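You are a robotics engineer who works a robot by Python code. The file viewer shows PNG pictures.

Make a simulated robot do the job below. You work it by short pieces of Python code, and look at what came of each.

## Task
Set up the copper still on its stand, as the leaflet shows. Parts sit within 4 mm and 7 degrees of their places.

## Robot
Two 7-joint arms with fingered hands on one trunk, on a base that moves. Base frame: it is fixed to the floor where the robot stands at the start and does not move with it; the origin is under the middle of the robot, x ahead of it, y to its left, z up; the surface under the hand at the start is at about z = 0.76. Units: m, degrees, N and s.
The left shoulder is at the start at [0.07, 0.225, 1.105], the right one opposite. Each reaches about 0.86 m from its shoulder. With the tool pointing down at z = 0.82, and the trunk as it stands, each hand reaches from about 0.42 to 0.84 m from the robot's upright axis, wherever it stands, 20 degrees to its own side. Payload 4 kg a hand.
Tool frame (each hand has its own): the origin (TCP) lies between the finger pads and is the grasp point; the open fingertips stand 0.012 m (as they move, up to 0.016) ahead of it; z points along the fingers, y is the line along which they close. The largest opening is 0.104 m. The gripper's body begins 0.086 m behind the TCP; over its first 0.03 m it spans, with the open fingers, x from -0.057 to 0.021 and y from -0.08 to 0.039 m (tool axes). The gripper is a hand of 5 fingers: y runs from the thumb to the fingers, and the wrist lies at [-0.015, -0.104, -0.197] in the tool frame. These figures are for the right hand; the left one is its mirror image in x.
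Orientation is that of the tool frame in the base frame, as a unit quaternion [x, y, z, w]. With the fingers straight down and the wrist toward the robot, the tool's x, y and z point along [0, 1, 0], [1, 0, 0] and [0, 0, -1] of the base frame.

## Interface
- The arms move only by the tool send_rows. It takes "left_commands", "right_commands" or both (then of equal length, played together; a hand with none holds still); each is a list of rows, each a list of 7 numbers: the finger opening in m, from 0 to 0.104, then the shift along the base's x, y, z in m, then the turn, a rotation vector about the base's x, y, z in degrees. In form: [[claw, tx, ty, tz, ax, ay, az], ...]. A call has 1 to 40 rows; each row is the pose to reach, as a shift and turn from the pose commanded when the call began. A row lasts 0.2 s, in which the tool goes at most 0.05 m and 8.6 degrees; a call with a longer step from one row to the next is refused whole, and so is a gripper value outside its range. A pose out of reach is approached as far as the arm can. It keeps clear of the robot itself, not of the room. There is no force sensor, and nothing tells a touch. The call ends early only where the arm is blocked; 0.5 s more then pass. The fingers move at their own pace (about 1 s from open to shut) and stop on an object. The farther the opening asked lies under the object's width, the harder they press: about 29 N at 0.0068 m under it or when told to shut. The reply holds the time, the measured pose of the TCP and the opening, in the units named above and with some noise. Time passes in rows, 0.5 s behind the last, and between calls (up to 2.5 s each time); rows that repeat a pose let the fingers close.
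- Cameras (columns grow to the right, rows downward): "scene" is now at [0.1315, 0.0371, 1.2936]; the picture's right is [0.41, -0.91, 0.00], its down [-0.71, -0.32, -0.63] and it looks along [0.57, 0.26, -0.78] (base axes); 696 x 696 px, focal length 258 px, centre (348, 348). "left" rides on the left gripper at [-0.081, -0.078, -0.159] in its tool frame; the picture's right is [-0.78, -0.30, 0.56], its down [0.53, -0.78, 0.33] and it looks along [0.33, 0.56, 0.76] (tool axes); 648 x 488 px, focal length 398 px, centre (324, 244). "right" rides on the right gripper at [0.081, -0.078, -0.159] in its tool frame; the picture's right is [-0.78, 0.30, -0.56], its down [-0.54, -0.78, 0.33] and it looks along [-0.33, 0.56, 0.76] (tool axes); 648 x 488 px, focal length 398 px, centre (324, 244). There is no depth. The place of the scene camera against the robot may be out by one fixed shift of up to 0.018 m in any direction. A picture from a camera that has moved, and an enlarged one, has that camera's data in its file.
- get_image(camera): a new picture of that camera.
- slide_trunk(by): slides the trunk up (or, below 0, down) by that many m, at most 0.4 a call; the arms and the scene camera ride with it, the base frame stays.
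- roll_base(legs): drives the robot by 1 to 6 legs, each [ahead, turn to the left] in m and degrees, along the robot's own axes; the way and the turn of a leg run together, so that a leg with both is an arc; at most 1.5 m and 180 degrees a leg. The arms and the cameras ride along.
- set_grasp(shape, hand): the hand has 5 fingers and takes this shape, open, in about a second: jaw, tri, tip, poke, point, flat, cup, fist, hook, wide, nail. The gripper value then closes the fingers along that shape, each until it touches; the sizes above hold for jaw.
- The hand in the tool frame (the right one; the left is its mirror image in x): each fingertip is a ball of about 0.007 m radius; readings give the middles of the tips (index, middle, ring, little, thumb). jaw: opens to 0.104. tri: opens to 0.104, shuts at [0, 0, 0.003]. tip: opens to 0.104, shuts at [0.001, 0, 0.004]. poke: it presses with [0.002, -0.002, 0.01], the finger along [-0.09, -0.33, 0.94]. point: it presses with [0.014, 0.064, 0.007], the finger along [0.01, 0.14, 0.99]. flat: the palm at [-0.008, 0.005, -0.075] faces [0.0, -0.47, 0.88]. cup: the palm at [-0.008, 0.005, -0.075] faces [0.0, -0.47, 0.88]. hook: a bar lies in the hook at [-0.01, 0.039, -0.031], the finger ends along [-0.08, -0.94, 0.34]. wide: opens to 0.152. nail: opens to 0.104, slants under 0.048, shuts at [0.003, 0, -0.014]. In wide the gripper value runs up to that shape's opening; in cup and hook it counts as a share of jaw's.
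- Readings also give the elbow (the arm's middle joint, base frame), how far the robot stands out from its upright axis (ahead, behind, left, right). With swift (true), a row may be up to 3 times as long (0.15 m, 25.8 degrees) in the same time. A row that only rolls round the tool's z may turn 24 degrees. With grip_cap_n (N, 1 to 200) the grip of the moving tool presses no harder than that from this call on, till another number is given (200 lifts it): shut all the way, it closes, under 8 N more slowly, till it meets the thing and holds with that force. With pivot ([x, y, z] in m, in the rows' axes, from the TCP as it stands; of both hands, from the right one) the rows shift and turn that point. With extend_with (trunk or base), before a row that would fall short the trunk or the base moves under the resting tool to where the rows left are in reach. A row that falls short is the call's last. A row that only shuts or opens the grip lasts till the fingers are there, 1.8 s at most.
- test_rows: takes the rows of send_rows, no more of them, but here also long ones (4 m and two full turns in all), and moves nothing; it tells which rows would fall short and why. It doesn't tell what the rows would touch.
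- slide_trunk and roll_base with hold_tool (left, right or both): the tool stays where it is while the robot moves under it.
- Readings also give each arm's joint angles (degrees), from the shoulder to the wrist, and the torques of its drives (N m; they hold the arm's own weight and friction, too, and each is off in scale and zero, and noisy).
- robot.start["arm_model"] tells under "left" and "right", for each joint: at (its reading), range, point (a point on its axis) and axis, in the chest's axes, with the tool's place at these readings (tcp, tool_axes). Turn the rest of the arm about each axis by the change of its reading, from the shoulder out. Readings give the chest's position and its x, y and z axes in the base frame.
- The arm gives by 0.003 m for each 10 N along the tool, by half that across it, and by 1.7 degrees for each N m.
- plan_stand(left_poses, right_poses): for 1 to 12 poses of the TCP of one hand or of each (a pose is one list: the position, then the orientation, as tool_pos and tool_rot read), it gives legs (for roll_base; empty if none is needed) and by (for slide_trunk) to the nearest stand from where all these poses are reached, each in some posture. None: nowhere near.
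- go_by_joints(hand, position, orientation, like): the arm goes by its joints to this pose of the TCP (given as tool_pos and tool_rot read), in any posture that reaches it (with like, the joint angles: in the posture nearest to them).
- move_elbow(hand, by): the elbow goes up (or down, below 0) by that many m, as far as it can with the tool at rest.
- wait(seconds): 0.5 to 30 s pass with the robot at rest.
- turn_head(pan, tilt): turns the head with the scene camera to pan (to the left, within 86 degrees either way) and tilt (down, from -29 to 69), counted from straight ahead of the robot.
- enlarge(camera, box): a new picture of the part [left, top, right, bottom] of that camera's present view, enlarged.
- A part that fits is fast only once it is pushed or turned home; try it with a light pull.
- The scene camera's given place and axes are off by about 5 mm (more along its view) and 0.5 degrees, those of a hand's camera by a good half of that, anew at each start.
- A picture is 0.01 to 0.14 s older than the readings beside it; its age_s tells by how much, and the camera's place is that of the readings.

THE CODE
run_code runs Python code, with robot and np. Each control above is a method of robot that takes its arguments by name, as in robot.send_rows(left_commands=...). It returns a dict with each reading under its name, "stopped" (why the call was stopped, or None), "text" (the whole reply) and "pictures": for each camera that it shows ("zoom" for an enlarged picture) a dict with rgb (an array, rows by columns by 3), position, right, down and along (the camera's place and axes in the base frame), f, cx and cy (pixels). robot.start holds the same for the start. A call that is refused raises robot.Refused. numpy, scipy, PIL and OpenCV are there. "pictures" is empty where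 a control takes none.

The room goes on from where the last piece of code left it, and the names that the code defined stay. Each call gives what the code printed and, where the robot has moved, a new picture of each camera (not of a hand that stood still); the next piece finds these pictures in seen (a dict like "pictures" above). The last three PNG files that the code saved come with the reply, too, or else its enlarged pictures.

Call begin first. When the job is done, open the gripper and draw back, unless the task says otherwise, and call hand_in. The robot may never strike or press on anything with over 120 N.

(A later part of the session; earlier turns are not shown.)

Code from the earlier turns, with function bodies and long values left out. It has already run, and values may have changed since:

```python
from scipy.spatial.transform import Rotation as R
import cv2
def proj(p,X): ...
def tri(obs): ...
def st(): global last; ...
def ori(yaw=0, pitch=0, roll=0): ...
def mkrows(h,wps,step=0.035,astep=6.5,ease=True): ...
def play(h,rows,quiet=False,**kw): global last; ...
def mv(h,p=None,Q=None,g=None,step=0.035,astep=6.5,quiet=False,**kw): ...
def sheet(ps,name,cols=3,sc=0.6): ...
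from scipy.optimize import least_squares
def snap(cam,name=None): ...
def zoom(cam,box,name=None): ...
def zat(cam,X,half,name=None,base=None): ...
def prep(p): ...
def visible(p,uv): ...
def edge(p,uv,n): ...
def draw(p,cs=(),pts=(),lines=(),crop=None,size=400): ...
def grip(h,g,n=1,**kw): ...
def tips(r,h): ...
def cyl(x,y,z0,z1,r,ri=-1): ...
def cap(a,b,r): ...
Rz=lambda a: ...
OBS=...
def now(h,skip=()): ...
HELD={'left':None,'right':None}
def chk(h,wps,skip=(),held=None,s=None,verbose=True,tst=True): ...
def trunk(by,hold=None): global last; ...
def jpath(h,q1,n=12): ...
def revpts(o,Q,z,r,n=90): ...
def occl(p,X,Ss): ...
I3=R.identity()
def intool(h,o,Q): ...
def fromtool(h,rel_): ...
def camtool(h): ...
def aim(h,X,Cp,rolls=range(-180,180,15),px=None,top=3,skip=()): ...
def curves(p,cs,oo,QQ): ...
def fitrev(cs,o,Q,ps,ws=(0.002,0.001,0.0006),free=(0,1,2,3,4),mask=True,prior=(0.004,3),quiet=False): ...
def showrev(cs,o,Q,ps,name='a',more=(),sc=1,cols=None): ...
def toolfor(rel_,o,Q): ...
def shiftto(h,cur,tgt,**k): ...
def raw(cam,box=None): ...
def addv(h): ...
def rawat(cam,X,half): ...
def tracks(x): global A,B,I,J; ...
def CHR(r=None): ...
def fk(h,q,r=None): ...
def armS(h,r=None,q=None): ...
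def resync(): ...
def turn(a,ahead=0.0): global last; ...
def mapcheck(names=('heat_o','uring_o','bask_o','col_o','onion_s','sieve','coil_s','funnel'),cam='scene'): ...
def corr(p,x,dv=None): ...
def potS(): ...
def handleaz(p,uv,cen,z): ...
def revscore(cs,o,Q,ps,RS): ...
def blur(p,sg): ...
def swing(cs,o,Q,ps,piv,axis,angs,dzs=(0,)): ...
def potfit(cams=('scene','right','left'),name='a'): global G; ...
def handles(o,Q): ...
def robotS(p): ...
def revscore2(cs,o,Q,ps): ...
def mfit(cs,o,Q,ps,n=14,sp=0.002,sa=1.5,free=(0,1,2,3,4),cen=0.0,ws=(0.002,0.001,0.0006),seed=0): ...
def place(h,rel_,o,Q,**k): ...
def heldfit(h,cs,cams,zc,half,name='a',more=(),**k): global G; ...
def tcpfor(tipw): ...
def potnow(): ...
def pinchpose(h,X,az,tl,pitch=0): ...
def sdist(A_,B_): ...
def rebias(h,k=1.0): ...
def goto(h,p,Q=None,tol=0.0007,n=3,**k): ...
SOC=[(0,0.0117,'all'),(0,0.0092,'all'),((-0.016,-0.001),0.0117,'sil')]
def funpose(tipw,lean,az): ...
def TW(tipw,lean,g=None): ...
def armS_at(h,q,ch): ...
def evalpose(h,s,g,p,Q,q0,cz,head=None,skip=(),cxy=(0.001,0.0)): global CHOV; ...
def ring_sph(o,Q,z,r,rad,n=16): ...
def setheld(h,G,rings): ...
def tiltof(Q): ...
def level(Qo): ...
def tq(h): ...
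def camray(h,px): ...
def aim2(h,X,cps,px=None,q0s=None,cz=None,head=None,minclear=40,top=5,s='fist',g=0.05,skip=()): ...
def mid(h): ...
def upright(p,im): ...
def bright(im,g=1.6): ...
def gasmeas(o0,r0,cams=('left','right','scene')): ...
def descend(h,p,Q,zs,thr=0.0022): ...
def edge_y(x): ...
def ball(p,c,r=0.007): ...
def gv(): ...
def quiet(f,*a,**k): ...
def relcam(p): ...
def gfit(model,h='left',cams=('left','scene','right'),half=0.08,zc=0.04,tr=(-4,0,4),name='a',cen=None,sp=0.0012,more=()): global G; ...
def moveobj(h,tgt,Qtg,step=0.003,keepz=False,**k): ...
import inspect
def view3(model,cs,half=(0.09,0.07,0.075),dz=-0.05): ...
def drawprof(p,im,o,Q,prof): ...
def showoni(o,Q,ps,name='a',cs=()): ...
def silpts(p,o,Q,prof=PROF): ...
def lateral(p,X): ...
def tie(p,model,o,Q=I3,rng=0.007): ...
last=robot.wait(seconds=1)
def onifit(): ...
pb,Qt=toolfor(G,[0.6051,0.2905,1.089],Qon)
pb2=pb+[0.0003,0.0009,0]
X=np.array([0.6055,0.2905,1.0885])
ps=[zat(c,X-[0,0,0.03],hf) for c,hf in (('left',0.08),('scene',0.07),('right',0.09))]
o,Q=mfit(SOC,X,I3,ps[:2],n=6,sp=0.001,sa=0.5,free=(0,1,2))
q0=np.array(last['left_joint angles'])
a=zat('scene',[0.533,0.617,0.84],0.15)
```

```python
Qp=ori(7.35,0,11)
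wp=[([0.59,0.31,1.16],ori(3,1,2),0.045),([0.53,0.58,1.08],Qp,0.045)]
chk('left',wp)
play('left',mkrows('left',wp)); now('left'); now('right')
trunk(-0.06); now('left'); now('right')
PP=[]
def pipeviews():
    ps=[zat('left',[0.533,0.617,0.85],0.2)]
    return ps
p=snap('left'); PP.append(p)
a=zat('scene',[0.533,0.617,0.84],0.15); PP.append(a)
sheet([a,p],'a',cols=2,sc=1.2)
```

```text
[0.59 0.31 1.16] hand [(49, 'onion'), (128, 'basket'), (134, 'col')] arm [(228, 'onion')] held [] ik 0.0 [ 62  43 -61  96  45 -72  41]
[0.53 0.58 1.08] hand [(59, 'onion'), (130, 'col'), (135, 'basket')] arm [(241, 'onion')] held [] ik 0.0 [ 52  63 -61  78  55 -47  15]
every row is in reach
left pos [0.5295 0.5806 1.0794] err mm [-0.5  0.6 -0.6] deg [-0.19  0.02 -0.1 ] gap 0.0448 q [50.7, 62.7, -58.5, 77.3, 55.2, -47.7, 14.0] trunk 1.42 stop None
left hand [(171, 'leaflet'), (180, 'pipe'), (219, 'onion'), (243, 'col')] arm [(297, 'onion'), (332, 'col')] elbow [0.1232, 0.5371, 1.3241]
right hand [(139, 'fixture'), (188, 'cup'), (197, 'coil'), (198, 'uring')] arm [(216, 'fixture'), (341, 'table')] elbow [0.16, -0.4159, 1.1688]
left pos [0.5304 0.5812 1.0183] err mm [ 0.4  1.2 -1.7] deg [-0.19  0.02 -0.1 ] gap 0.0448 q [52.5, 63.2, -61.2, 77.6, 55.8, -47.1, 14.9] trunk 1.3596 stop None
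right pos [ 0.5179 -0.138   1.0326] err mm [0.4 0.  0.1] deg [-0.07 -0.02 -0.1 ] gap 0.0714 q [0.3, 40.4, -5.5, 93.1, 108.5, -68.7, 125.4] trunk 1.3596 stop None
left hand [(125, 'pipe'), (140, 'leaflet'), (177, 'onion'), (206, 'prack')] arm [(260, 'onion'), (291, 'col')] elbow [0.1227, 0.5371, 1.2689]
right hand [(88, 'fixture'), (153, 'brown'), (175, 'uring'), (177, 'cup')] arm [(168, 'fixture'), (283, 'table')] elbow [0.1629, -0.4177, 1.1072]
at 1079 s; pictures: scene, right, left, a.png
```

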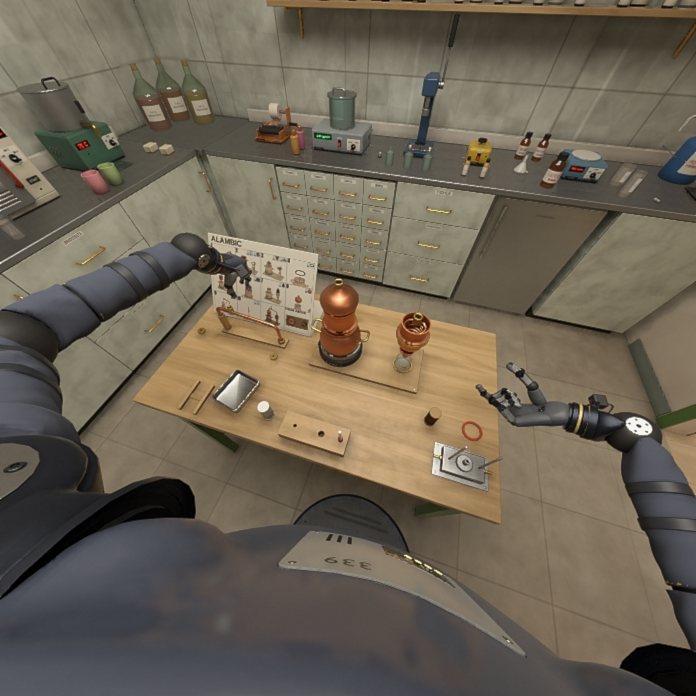

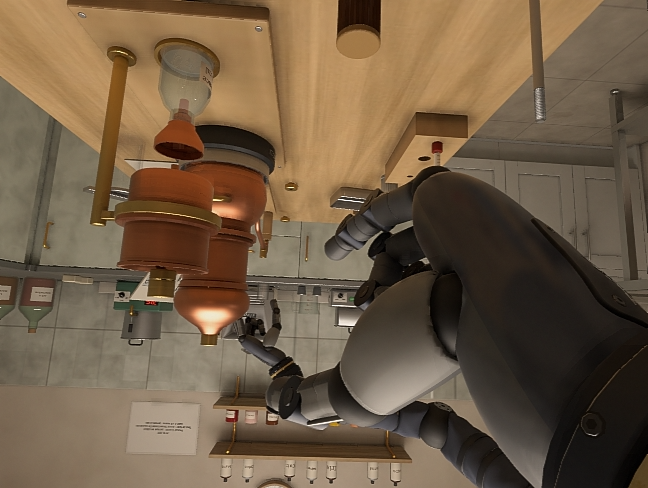

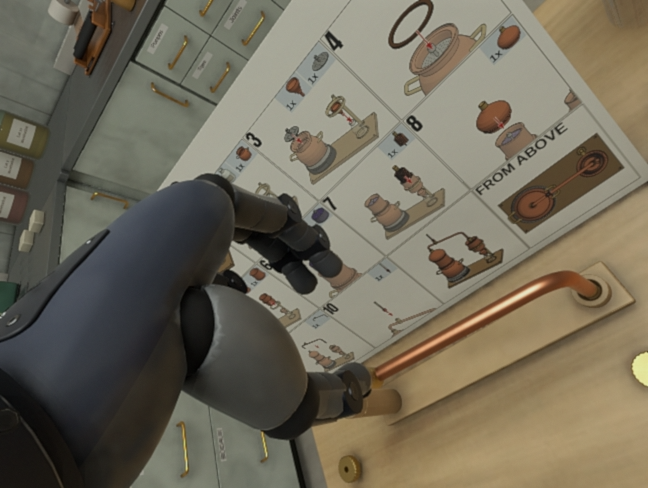

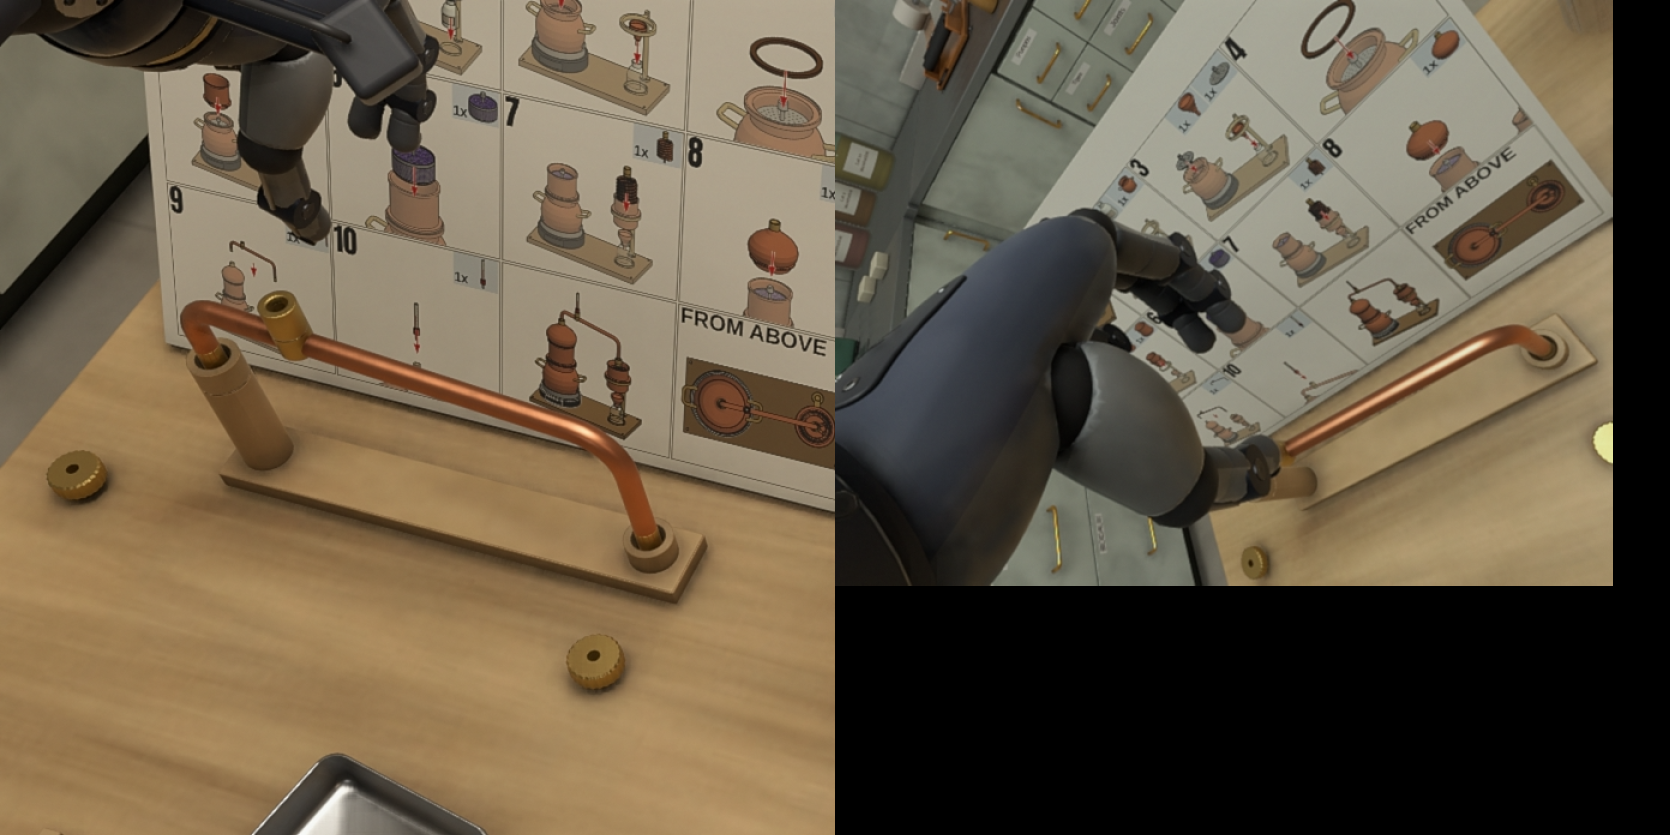

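```python
l1=zoom('left',[350,205,520,333]); l2=zoom('left',[470,110,640,238])
sheet([upright(l1,bright(l1['rgb'],1.3)),upright(l2,bright(l2['rgb'],1.3))],'b',cols=2,sc=1.2)
wp=[([0.555,0.69,1.0],Qp,0.045)]
chk('left',wp); play('left',mkrows('left',wp)); st()
p=snap('left'); PP.append(p)
z1=zat('left',[0.522,0.70,0.87],0.06); z2=zat('left',[0.545,0.52,0.82],0.06)
sheet([z1,z2],'a',cols=2,sc=1.2)
```

```text
[0.555 0.69  1.   ] hand [(86, 'pipe'), (98, 'leaflet'), (147, 'prack')] arm [(252, 'pipe')] held [] ik 0.0 [ 59  51 -58  39  76 -42 -23]
every row is in reach
left pos [0.5563 0.6903 0.9995] err mm [ 1.3  0.3 -0.5] deg [-0.26 -0.06 -0.1 ] gap 0.0448 q [59.0, 50.3, -55.9, 37.6, 75.4, -42.2, -24.5] trunk 1.3596 stop None
at 1081 s; pictures: scene, left, b.png, a.png
```

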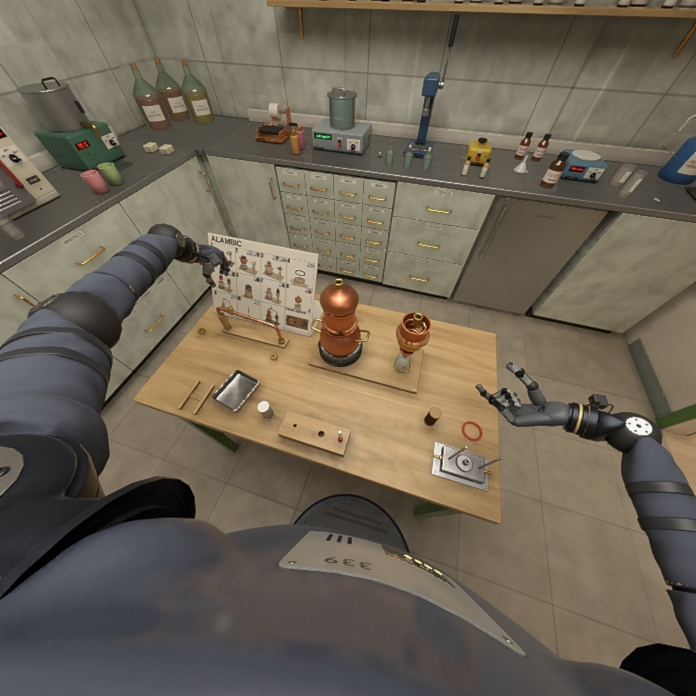

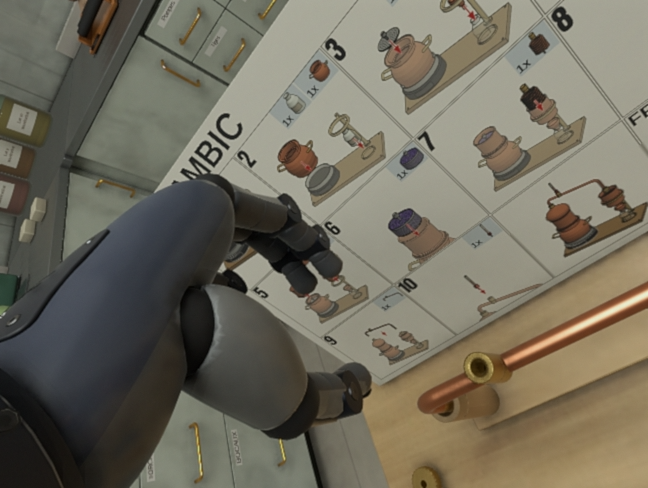

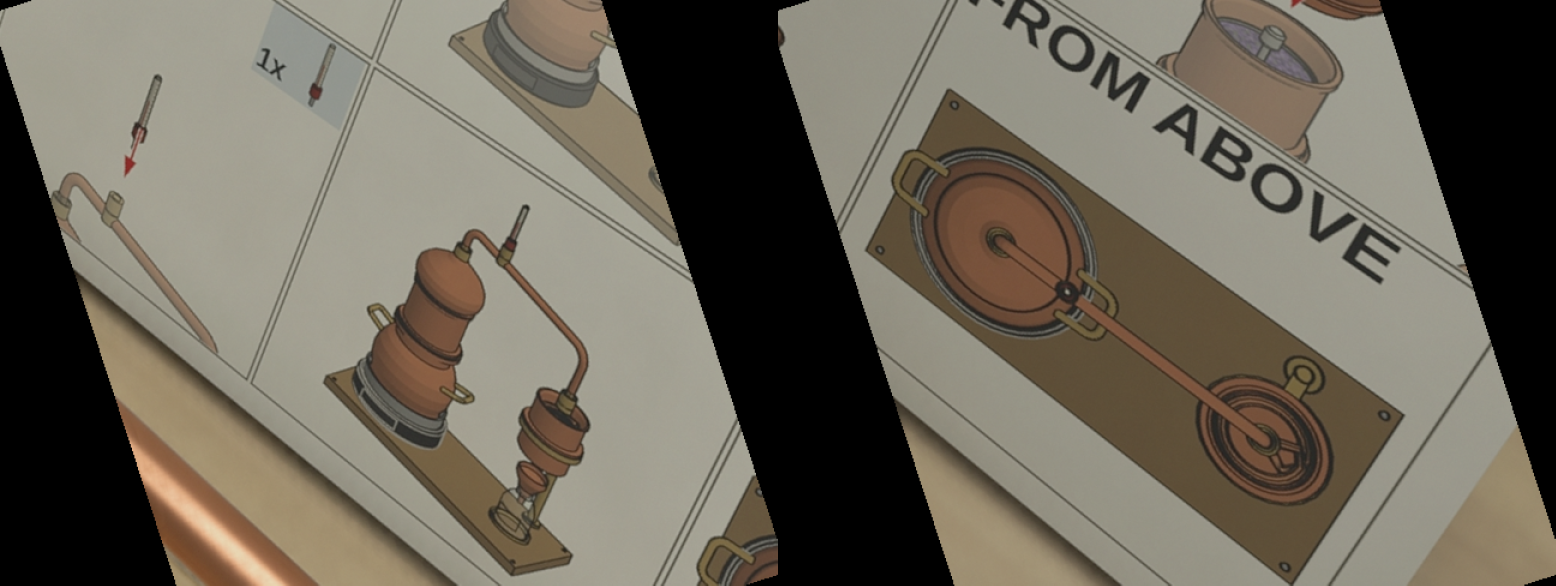

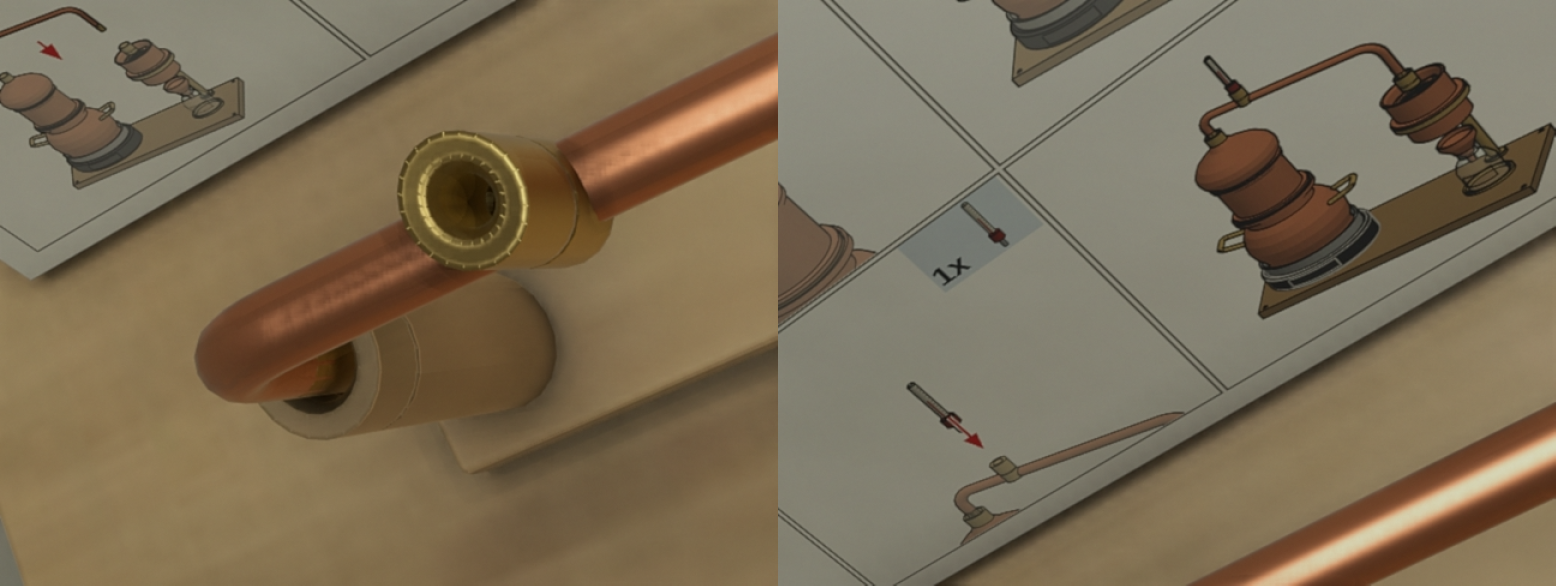

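```python
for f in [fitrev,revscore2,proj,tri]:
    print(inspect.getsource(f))
PP.append(z1)
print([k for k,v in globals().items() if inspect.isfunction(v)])
```

```text
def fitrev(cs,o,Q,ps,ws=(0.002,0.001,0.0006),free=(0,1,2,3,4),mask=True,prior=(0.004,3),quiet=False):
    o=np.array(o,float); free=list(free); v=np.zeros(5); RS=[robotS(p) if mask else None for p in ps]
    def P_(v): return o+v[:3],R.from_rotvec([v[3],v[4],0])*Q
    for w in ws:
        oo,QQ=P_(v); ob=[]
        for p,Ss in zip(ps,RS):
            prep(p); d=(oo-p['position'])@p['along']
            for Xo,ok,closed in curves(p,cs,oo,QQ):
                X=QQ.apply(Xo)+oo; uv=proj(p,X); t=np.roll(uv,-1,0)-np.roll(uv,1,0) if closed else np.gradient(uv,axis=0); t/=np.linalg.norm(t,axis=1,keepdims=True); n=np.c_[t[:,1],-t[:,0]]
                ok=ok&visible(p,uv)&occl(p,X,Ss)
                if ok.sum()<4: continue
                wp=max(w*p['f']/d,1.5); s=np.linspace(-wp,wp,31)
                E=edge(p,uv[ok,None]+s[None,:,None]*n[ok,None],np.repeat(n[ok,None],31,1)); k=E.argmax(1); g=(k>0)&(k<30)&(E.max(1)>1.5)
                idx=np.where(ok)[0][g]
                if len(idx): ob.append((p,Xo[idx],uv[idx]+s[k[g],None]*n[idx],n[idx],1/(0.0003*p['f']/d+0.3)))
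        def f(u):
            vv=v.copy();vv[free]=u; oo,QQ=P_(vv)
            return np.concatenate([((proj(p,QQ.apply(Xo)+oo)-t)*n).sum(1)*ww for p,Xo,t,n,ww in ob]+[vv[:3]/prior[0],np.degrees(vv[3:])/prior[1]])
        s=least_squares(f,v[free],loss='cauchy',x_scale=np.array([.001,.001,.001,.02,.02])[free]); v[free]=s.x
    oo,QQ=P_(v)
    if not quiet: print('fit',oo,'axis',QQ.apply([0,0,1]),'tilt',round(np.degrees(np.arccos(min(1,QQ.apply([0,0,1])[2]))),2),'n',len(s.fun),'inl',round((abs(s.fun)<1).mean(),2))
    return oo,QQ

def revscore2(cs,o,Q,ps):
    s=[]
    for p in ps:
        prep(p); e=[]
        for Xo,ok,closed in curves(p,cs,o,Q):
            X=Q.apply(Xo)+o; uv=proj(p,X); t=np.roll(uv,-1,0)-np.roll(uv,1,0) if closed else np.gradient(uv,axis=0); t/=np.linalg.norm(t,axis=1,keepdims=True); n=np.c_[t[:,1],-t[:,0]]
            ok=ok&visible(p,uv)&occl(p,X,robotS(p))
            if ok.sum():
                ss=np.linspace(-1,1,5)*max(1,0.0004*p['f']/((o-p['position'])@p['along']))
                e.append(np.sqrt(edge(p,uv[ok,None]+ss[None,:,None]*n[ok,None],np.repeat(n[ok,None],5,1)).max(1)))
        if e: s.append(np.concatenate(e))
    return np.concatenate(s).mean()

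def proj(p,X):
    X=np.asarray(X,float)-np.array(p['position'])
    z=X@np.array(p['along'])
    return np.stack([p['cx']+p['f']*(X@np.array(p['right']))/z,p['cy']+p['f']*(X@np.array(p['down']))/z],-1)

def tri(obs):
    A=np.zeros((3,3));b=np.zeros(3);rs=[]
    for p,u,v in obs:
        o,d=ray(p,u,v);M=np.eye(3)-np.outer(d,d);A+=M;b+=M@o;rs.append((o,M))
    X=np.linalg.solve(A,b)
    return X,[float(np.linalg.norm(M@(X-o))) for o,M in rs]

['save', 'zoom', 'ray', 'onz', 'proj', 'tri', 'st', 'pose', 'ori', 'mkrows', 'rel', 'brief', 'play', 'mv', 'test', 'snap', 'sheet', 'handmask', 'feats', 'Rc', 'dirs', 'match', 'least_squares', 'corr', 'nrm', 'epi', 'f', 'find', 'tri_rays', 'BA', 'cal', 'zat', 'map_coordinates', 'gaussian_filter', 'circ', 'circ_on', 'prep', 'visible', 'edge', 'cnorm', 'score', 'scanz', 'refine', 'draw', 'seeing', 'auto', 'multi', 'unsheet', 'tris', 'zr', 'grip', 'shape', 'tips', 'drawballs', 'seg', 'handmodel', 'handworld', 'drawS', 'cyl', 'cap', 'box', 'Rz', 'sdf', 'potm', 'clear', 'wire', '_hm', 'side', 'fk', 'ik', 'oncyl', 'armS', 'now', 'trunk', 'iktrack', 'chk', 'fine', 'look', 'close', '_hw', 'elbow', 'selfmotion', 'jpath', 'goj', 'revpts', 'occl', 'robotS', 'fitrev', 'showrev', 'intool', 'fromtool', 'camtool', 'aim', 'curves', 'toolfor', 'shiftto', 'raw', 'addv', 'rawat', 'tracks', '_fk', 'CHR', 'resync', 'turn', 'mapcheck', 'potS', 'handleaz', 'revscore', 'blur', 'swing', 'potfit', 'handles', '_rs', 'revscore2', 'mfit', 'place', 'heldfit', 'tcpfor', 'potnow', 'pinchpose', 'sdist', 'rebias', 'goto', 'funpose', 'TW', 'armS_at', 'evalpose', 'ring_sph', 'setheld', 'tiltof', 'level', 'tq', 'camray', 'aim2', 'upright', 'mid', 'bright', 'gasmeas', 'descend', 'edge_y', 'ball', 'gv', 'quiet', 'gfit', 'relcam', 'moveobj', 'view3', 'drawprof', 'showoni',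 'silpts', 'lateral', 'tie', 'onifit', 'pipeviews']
at 1081 s; pictures: none, as the robot has not moved
```

```python
PM=dict(L=0.225,h1=0.044,h2=-0.004,r=0.0055,f1=0.018,f2=0.02,zl=0.004,zr=-0.056,wy=-0.062,wz=0.059,wr=0.009)
def pipeline(m,n=(5,6,26,6,10)):
    A=np.array([0,0,m['zl']]);B=np.array([0,0,m['h1']]);C_=np.array([0,-m['L'],m['h2']]);D=np.array([0,-m['L'],m['zr']])
    u=(C_-B)/np.linalg.norm(C_-B); Z=np.array([0,0,1.]); out=[];tan=[]
    def line(a,b,k):
        for t in (np.arange(k)+.5)/k: out.append(a+(b-a)*t); tan.append((b-a)/np.linalg.norm(b-a))
    def bez(a,b,c,k):
        for t in (np.arange(k)+.5)/k:
            out.append((1-t)**2*a+2*t*(1-t)*b+t*t*c); d=(1-t)*(b-a)+t*(c-b); tan.append(d/np.linalg.norm(d))
    line(A,B-Z*m['f1'],n[0]); bez(B-Z*m['f1'],B,B+u*m['f1'],n[1]); line(B+u*m['f1'],C_-u*m['f2'],n[2]); bez(C_-u*m['f2'],C_,C_-Z*m['f2'],n[3]); line(C_-Z*m['f2'],D,n[4])
    return np.array(out),np.array(tan)
def pipepts(p,m,o,Q):
    """world silhouette points, 3D tangents, ok"""
    c,t=pipeline(m); cam=Q.inv().apply(p['position']-o); P=[];T=[];K=[]
    v=cam-c; v/=np.linalg.norm(v,axis=1,keepdims=True); nn=np.cross(t,v); sn=np.linalg.norm(nn,axis=1); nn/=sn[:,None]
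    ok=(sn>0.25)&(np.abs(c[:,1]-m['wy'])>0.016)
    for s in (1,-1): P.append(c+s*m['r']*nn);T.append(t);K.append(ok)
    a=np.linspace(0,2*np.pi,24,endpoint=False); W=np.array([0,m['wy'],m['wz']])
    P.append(W+m['wr']*np.c_[np.cos(a),np.sin(a),0*a]);T.append(np.c_[-np.sin(a),np.cos(a),0*a]);K.append(np.ones(24,bool))
    d=(cam-W)*[1,1,0]; d/=np.linalg.norm(d); e=np.array([d[1],-d[0],0])
    for s in (1,-1):
        P.append(W+s*m['wr']*e+np.outer(np.linspace(-0.002,-0.016,6),[0,0,1]));T.append(np.tile([0,0,1.],(6,1)));K.append(np.ones(6,bool))
    return Q.apply(np.vstack(P))+o,Q.apply(np.vstack(T)),np.concatenate(K)
def pipefit(m,o,Q,ps,shape_free=(),free=(0,1,2,3,4,5),ws=(0.004,0.002,0.001,0.0006),prior=(0.005,3),shift=None,cen=(0,-0.11,0.02),verbose=True):
    m=dict(m); o=np.array(o,float); free=list(free); RS=[robotS(p) for p in ps]; ns=len(shape_free); nf=len(free); cen=np.array(cen); c0=o+Q.apply(cen)
    def un(u):
        v=np.zeros(6); v[free]=u[:nf]; mm=dict(m)
        for k,nm in enumerate(shape_free): mm[nm]=m[nm]+u[nf+k]
        QQ=R.from_rotvec(v[3:])*Q; return mm,c0+v[:3]-QQ.apply(cen),QQ,v,u[nf+ns:].reshape(-1,3)
    u=np.zeros(nf+ns+(3*len(ps) if shift else 0))
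    for w in ws:
        mm,oo,QQ,v,sh=un(u); ob=[]
        for j,(p,Ss) in enumerate(zip(ps,RS)):
            prep(p); X,T,ok=pipepts(p,mm,oo,QQ)
            if shift: X=X+sh[j]
            uv=proj(p,X); t=proj(p,X+T*1e-4)-uv; t/=np.linalg.norm(t,axis=1,keepdims=True); n=np.c_[t[:,1],-t[:,0]]; d=(X-p['position'])@p['along']
            ok=ok&visible(p,uv)&occl(p,X,Ss)
            if ok.sum()<4: continue
            wp=np.maximum(w*p['f']/d[ok],1.5); s=np.linspace(-1,1,31)[None]*wp[:,None]
            E=edge(p,uv[ok,None]+s[:,:,None]*n[ok,None],np.repeat(n[ok,None],31,1)); k=E.argmax(1); g=(k>0)&(k<30)&(E.max(1)>1.2)
            idx=np.where(ok)[0][g]
            ob.append((j,p,idx,uv[idx]+s[g,k[g]][:,None]*n[idx],n[idx],1/(0.0003*p['f']/d[idx]+0.3)))
        def f(u):
            mm,oo,QQ,v,sh=un(u)
            return np.concatenate([((proj(p,pipepts(p,mm,oo,QQ)[0][idx]+(sh[j] if shift else 0))-t)*n).sum(1)*ww for j,p,idx,t,n,ww in ob]+[v[:3]/prior[0],np.degrees(v[3:])/prior[1],u[nf:nf+ns]/0.005]+([sh.ravel()/shift] if shift else []))
        s=least_squares(f,u,loss='cauchy',x_scale=np.array([0.001 if (i>=nf or free[i]<3) else 0.01 for i in range(len(u))])); u=s.x
    mm,oo,QQ,v,sh=un(u); inl=int((abs(s.fun)<1).sum())
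    if verbose: print('pipe',oo,'euler xyz',QQ.as_euler('xyz',degrees=True).round(2),{k:round(mm[k],4) for k in shape_free},'n',len(s.fun),'inl',inl,sh.round(4) if shift else '')
    return mm,oo,QQ,inl
def showpipe(m,o,Q,ps,name='a',cols=3,sc=0.9,cs=(),up=False):
    ims=[]
    for p in ps:
        im=draw(p,cs); X,T,ok=pipepts(p,m,o,Q)
        for q in proj(p,X[ok]): cv2.circle(im,(int((q[0]-.5)*16),int((q[1]-.5)*16)),18,(0,255,0),-1,cv2.LINE_AA,4)
        ims.append(upright(p,im) if (up and p['cam']=='right') else im)
    sheet(ims,name,cols=cols,sc=sc)
op=np.array([0.5185,0.7285,0.845]); Qpi=Rz(7.35)
showpipe(PM,op,Qpi,PP,cols=2,sc=1.2)
```

```text
at 1081 s; pictures: a.png
```

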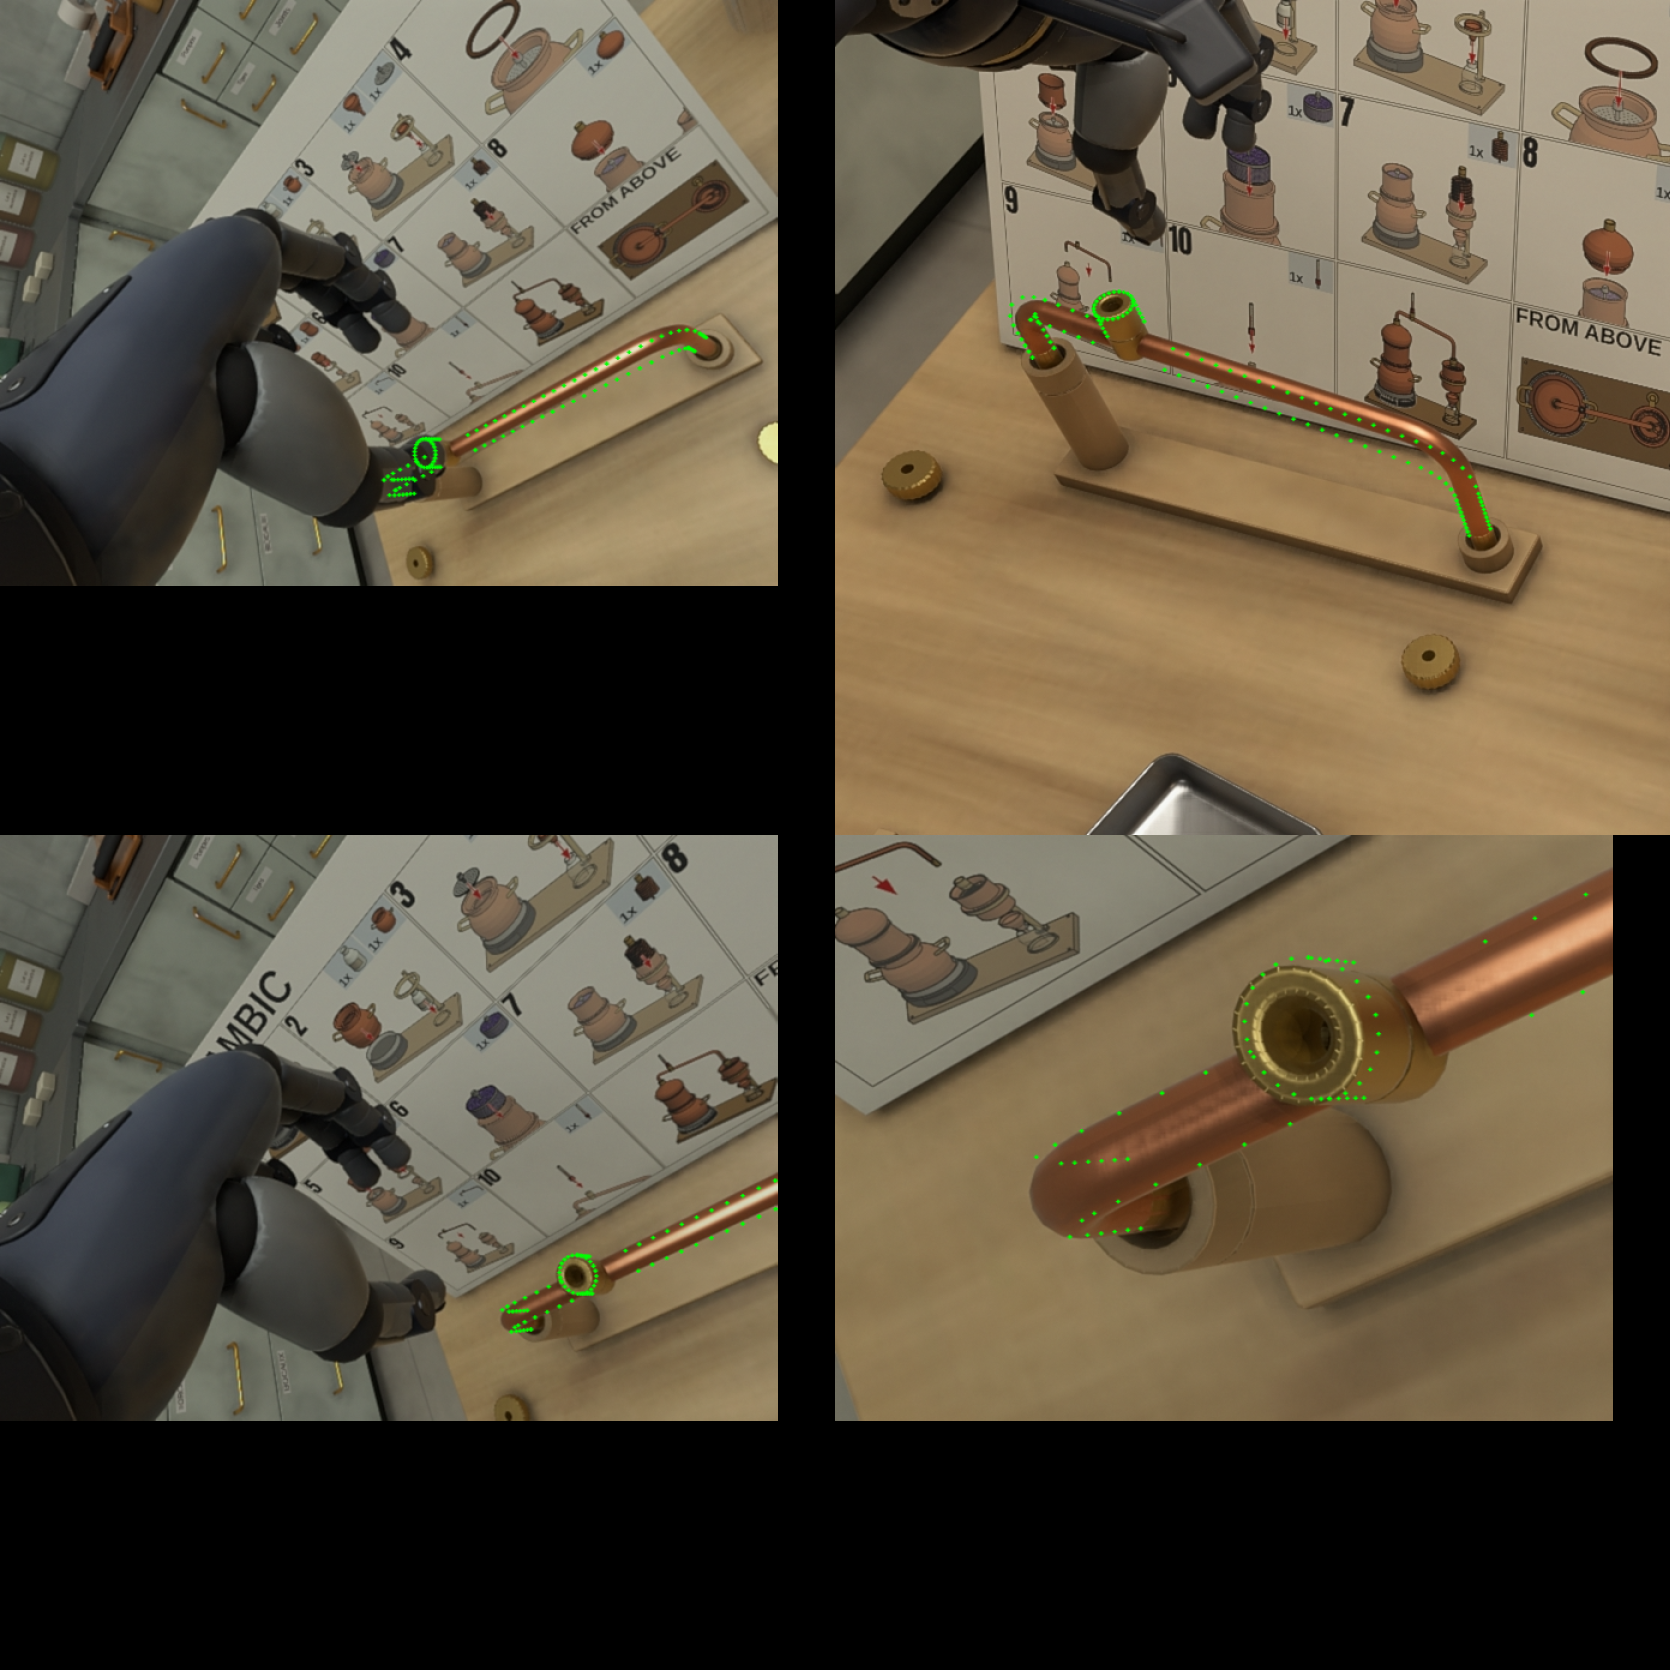

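```python
wp=[([0.545,0.56,0.95],Qp,0.045)]
chk('left',wp); play('left',mkrows('left',wp)); st()
p=snap('left'); PP.append(p); PP.append(zat('left',[0.545,0.53,0.83],0.07))
m0=dict(PM); m0['h2']=0.006; m0['h1']=0.042; m0['r']=0.0055; m0['wr']=0.0087
m1,o1,Q1,_=pipefit(m0,op,Qpi,PP,shape_free=('L','h1','h2','r','f1','f2','wy','wz','wr'),free=(0,1,4,5),shift=0.001,ws=(0.004,0.003,0.002,0.001,0.0006))
showpipe(m1,o1,Q1,PP,cols=3,sc=0.9)
```

```text
[0.545 0.56  0.95 ] hand [(69, 'pipe'), (96, 'leaflet'), (120, 'onion')] arm [(203, 'onion')] held [] ik 0.0 [ 48  56 -62  70  49 -41  18]
every row is in reach
left pos [0.5455 0.5609 0.9497] err mm [ 0.5  0.9 -0.3] deg [-0.01 -0.14  0.05] gap 0.0448 q [48.1, 55.6, -62.3, 70.0, 49.2, -40.9, 18.3] trunk 1.3597 stop None
pipe [0.5189 0.7288 0.845 ] euler xyz [0.   0.03 7.39] {'L': np.float64(0.2251), 'h1': np.float64(0.0398), 'h2': np.float64(0.0138), 'r': np.float64(0.0058), 'f1': np.float64(0.0217), 'f2': np.float64(0.0266), 'wy': np.float64(-0.0631), 'wz': np.float64(0.058), 'wr': np.float64(0.0068)} n 436 inl 399 [[ 0.0001 -0.0001 -0.0003]
 [ 0.0007  0.0001  0.0002]
 [-0.0004  0.001   0.0001]
 [-0.0004  0.0013  0.0001]
 [ 0.0003 -0.0005 -0.0007]
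 [-0.0001 -0.001   0.0004]]
at 1084 s; pictures: scene, left, a.png
```

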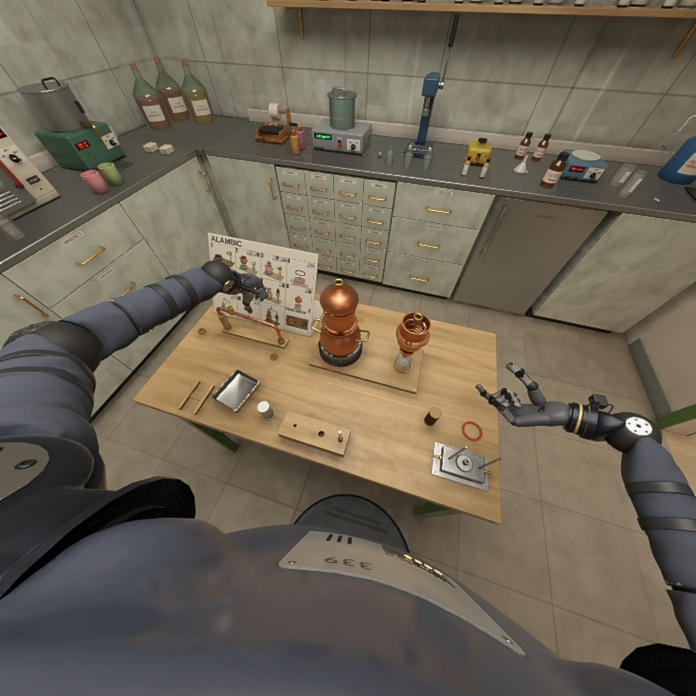

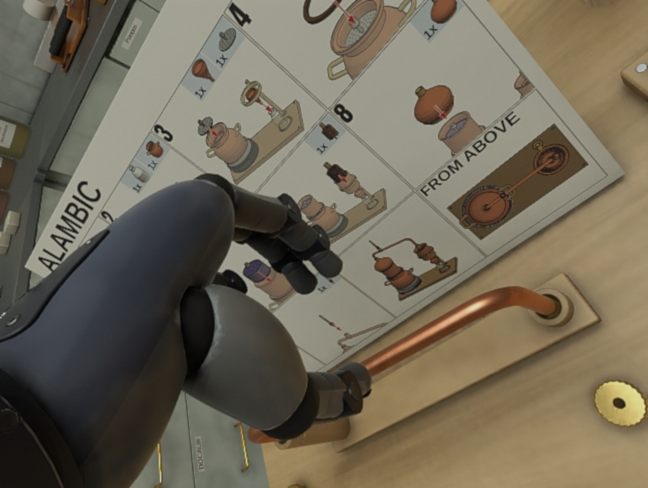

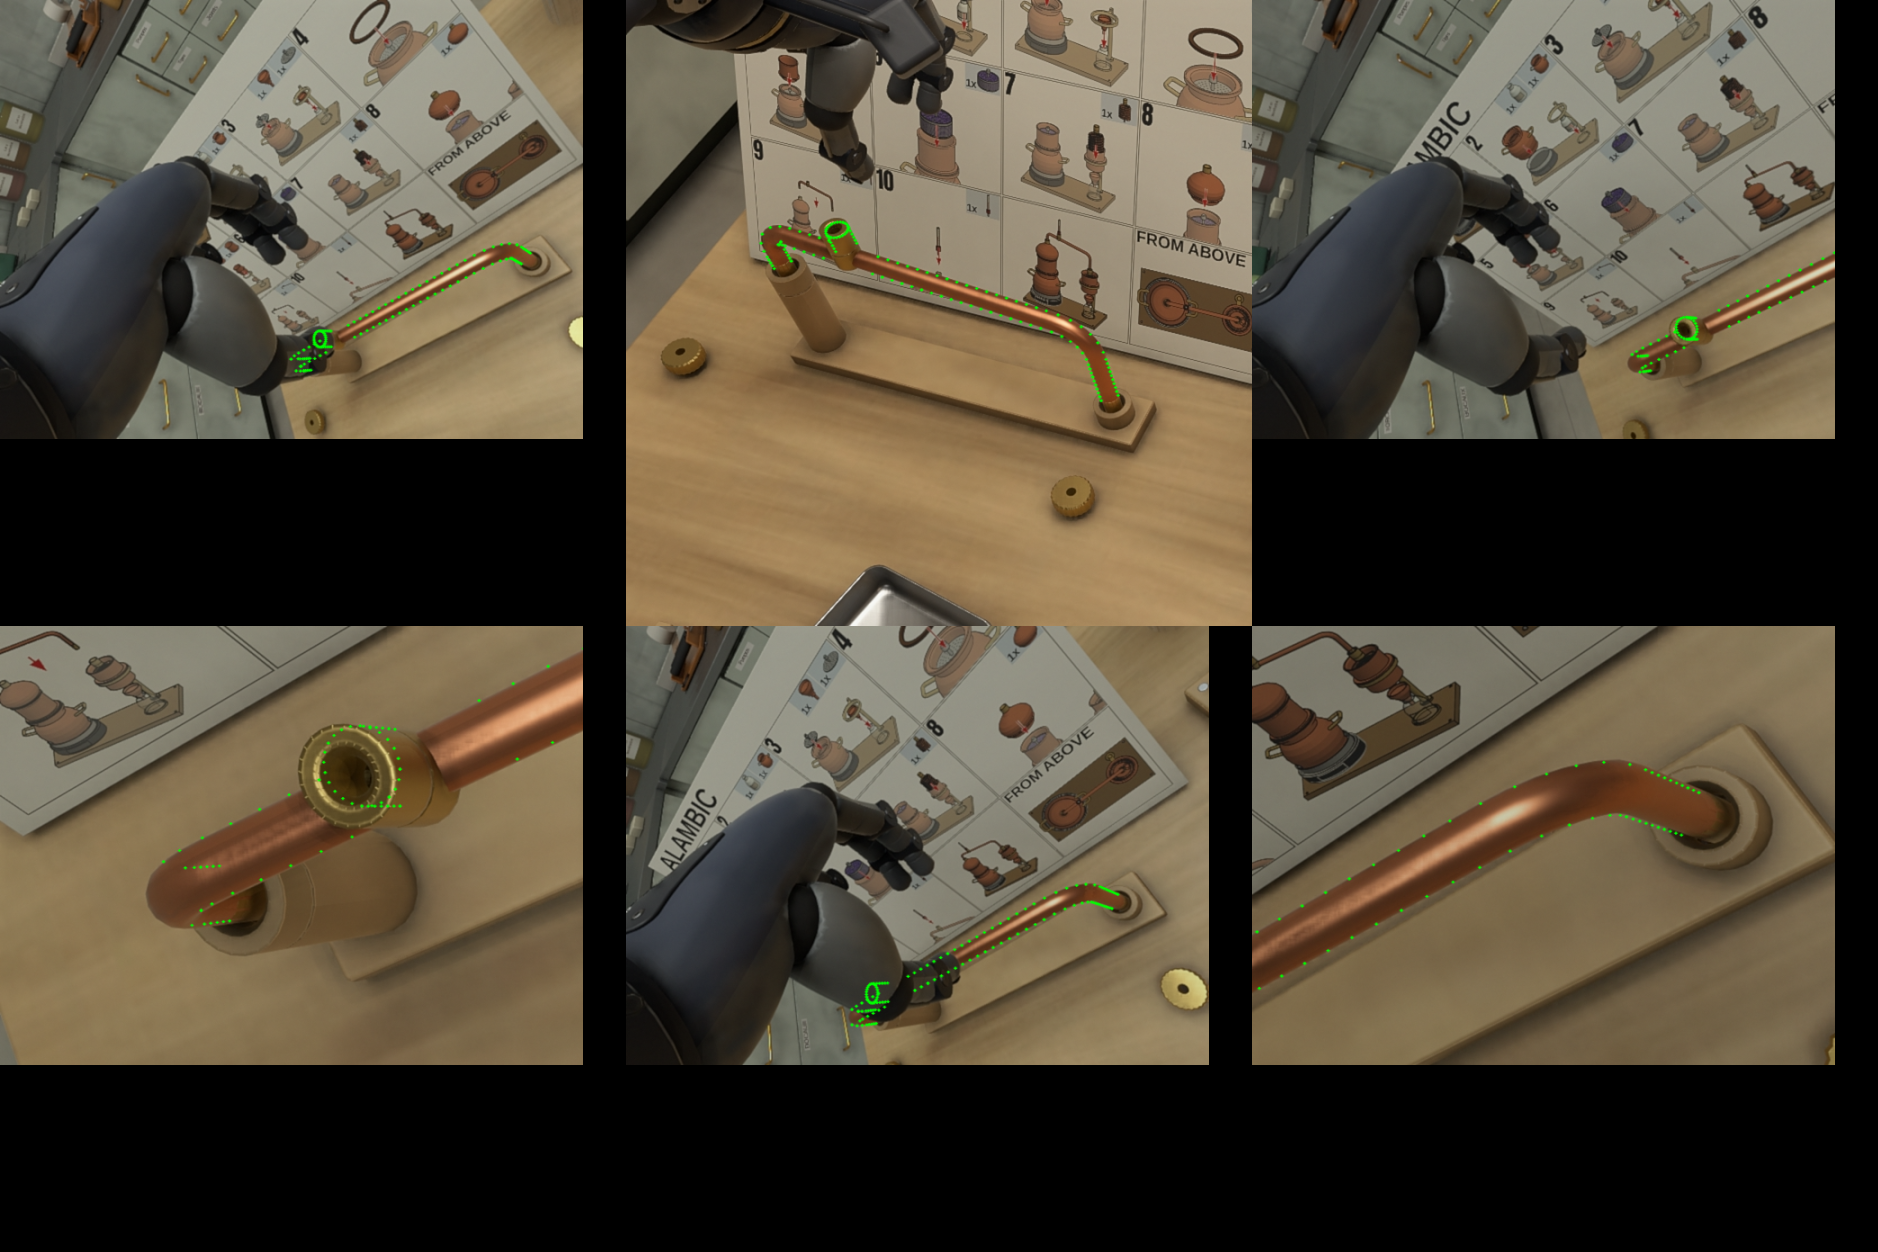

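```python
m0=dict(m1); m0['wr']=0.0087; m0['wy']=-0.061; m0['wz']=0.059
PM,op,Qpi,_=pipefit(m0,o1,Q1,PP,shape_free=('h1','h2','r','f1','f2','wy','wz'),free=(0,1,5),shift=0.001,ws=(0.0012,0.0008,0.0006))
def tubept(m,o,Q,y): return o+Q.apply([0,y,m['h1']+(m['h2']-m['h1'])*(-y/m['L'])])
Xg=tubept(PM,op,Qpi,-0.115); sl=np.degrees(np.arctan2(PM['h1']-PM['h2'],PM['L'])); print(Xg,sl)
c_,_t=pipeline(PM); W=op+Qpi.apply(c_)
OBS['pipe']=[cap(a,b,0.006) for a,b in zip(W[:-1:3],W[3::3])]+[cyl(*(op+Qpi.apply([0,PM['wy'],0]))[:2],0.87,0.845+PM['wz'],0.009)]
Qp=ori(7.35,2,sl); pg=Xg-Qp.apply([0,-0.0005,0.0027]); print(pg)
wp=[(pg+[0,0,0.04],Qp,0.032),(pg,Qp,0.032)]
chk('left',wp)
mv('left',*wp[0],quiet=True); goto('left',pg,Qp,step=0.01); st()
t=tips(last,'left'); print(t[[0,1,4]])
ps=[snap('left'),zat('left',Xg,0.04),zat('scene',Xg,0.14),zat('right',Xg,0.06)]
showpipe(PM,op,Qpi,ps,cols=2,sc=1.2,up=True)
```

```text
pipe [0.5188 0.7286 0.845 ] euler xyz [0.   0.03 7.4 ] {'h1': np.float64(0.04), 'h2': np.float64(0.0141), 'r': np.float64(0.0058), 'f1': np.float64(0.0214), 'f2': np.float64(0.0268), 'wy': np.float64(-0.0602), 'wz': np.float64(0.0584)} n 451 inl 412 [[ 0.      0.     -0.0002]
 [ 0.0006  0.0001  0.    ]
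 [-0.0003  0.0002  0.0002]
 [-0.0004  0.0006  0.0003]
 [ 0.0003 -0.0003 -0.0012]
 [-0.0001 -0.0008  0.0002]]
[0.5337 0.6146 0.8718] 6.557598268387646
[0.5341 0.6143 0.8745]
[0.534 0.614 0.915] hand [(32, 'pipe'), (88, 'leaflet'), (110, 'prack')] arm [(191, 'pipe')] held [] ik 0.0 [ 46  54 -61  54  71 -30  -5]
[0.534 0.614 0.875] hand [(8, 'pipe'), (68, 'leaflet'), (88, 'prack')] arm [(157, 'pipe')] held [] ik 0.0 [ 45  49 -61  45  76 -26 -13]
every row is in reach
left pos [0.5346 0.6144 0.874 ] err mm [ 0.5  0.1 -0.5] deg [ 0.15 -0.22  0.31] gap 0.0337 q [44.0, 48.5, -59.2, 45.3, 74.8, -26.1, -12.8] trunk 1.3597 stop None
[[0.559  0.6112 0.8697]
 [0.5558 0.6264 0.8722]
 [0.5114 0.612  0.8704]]
at 1088 s; pictures: scene, left, a.png
```

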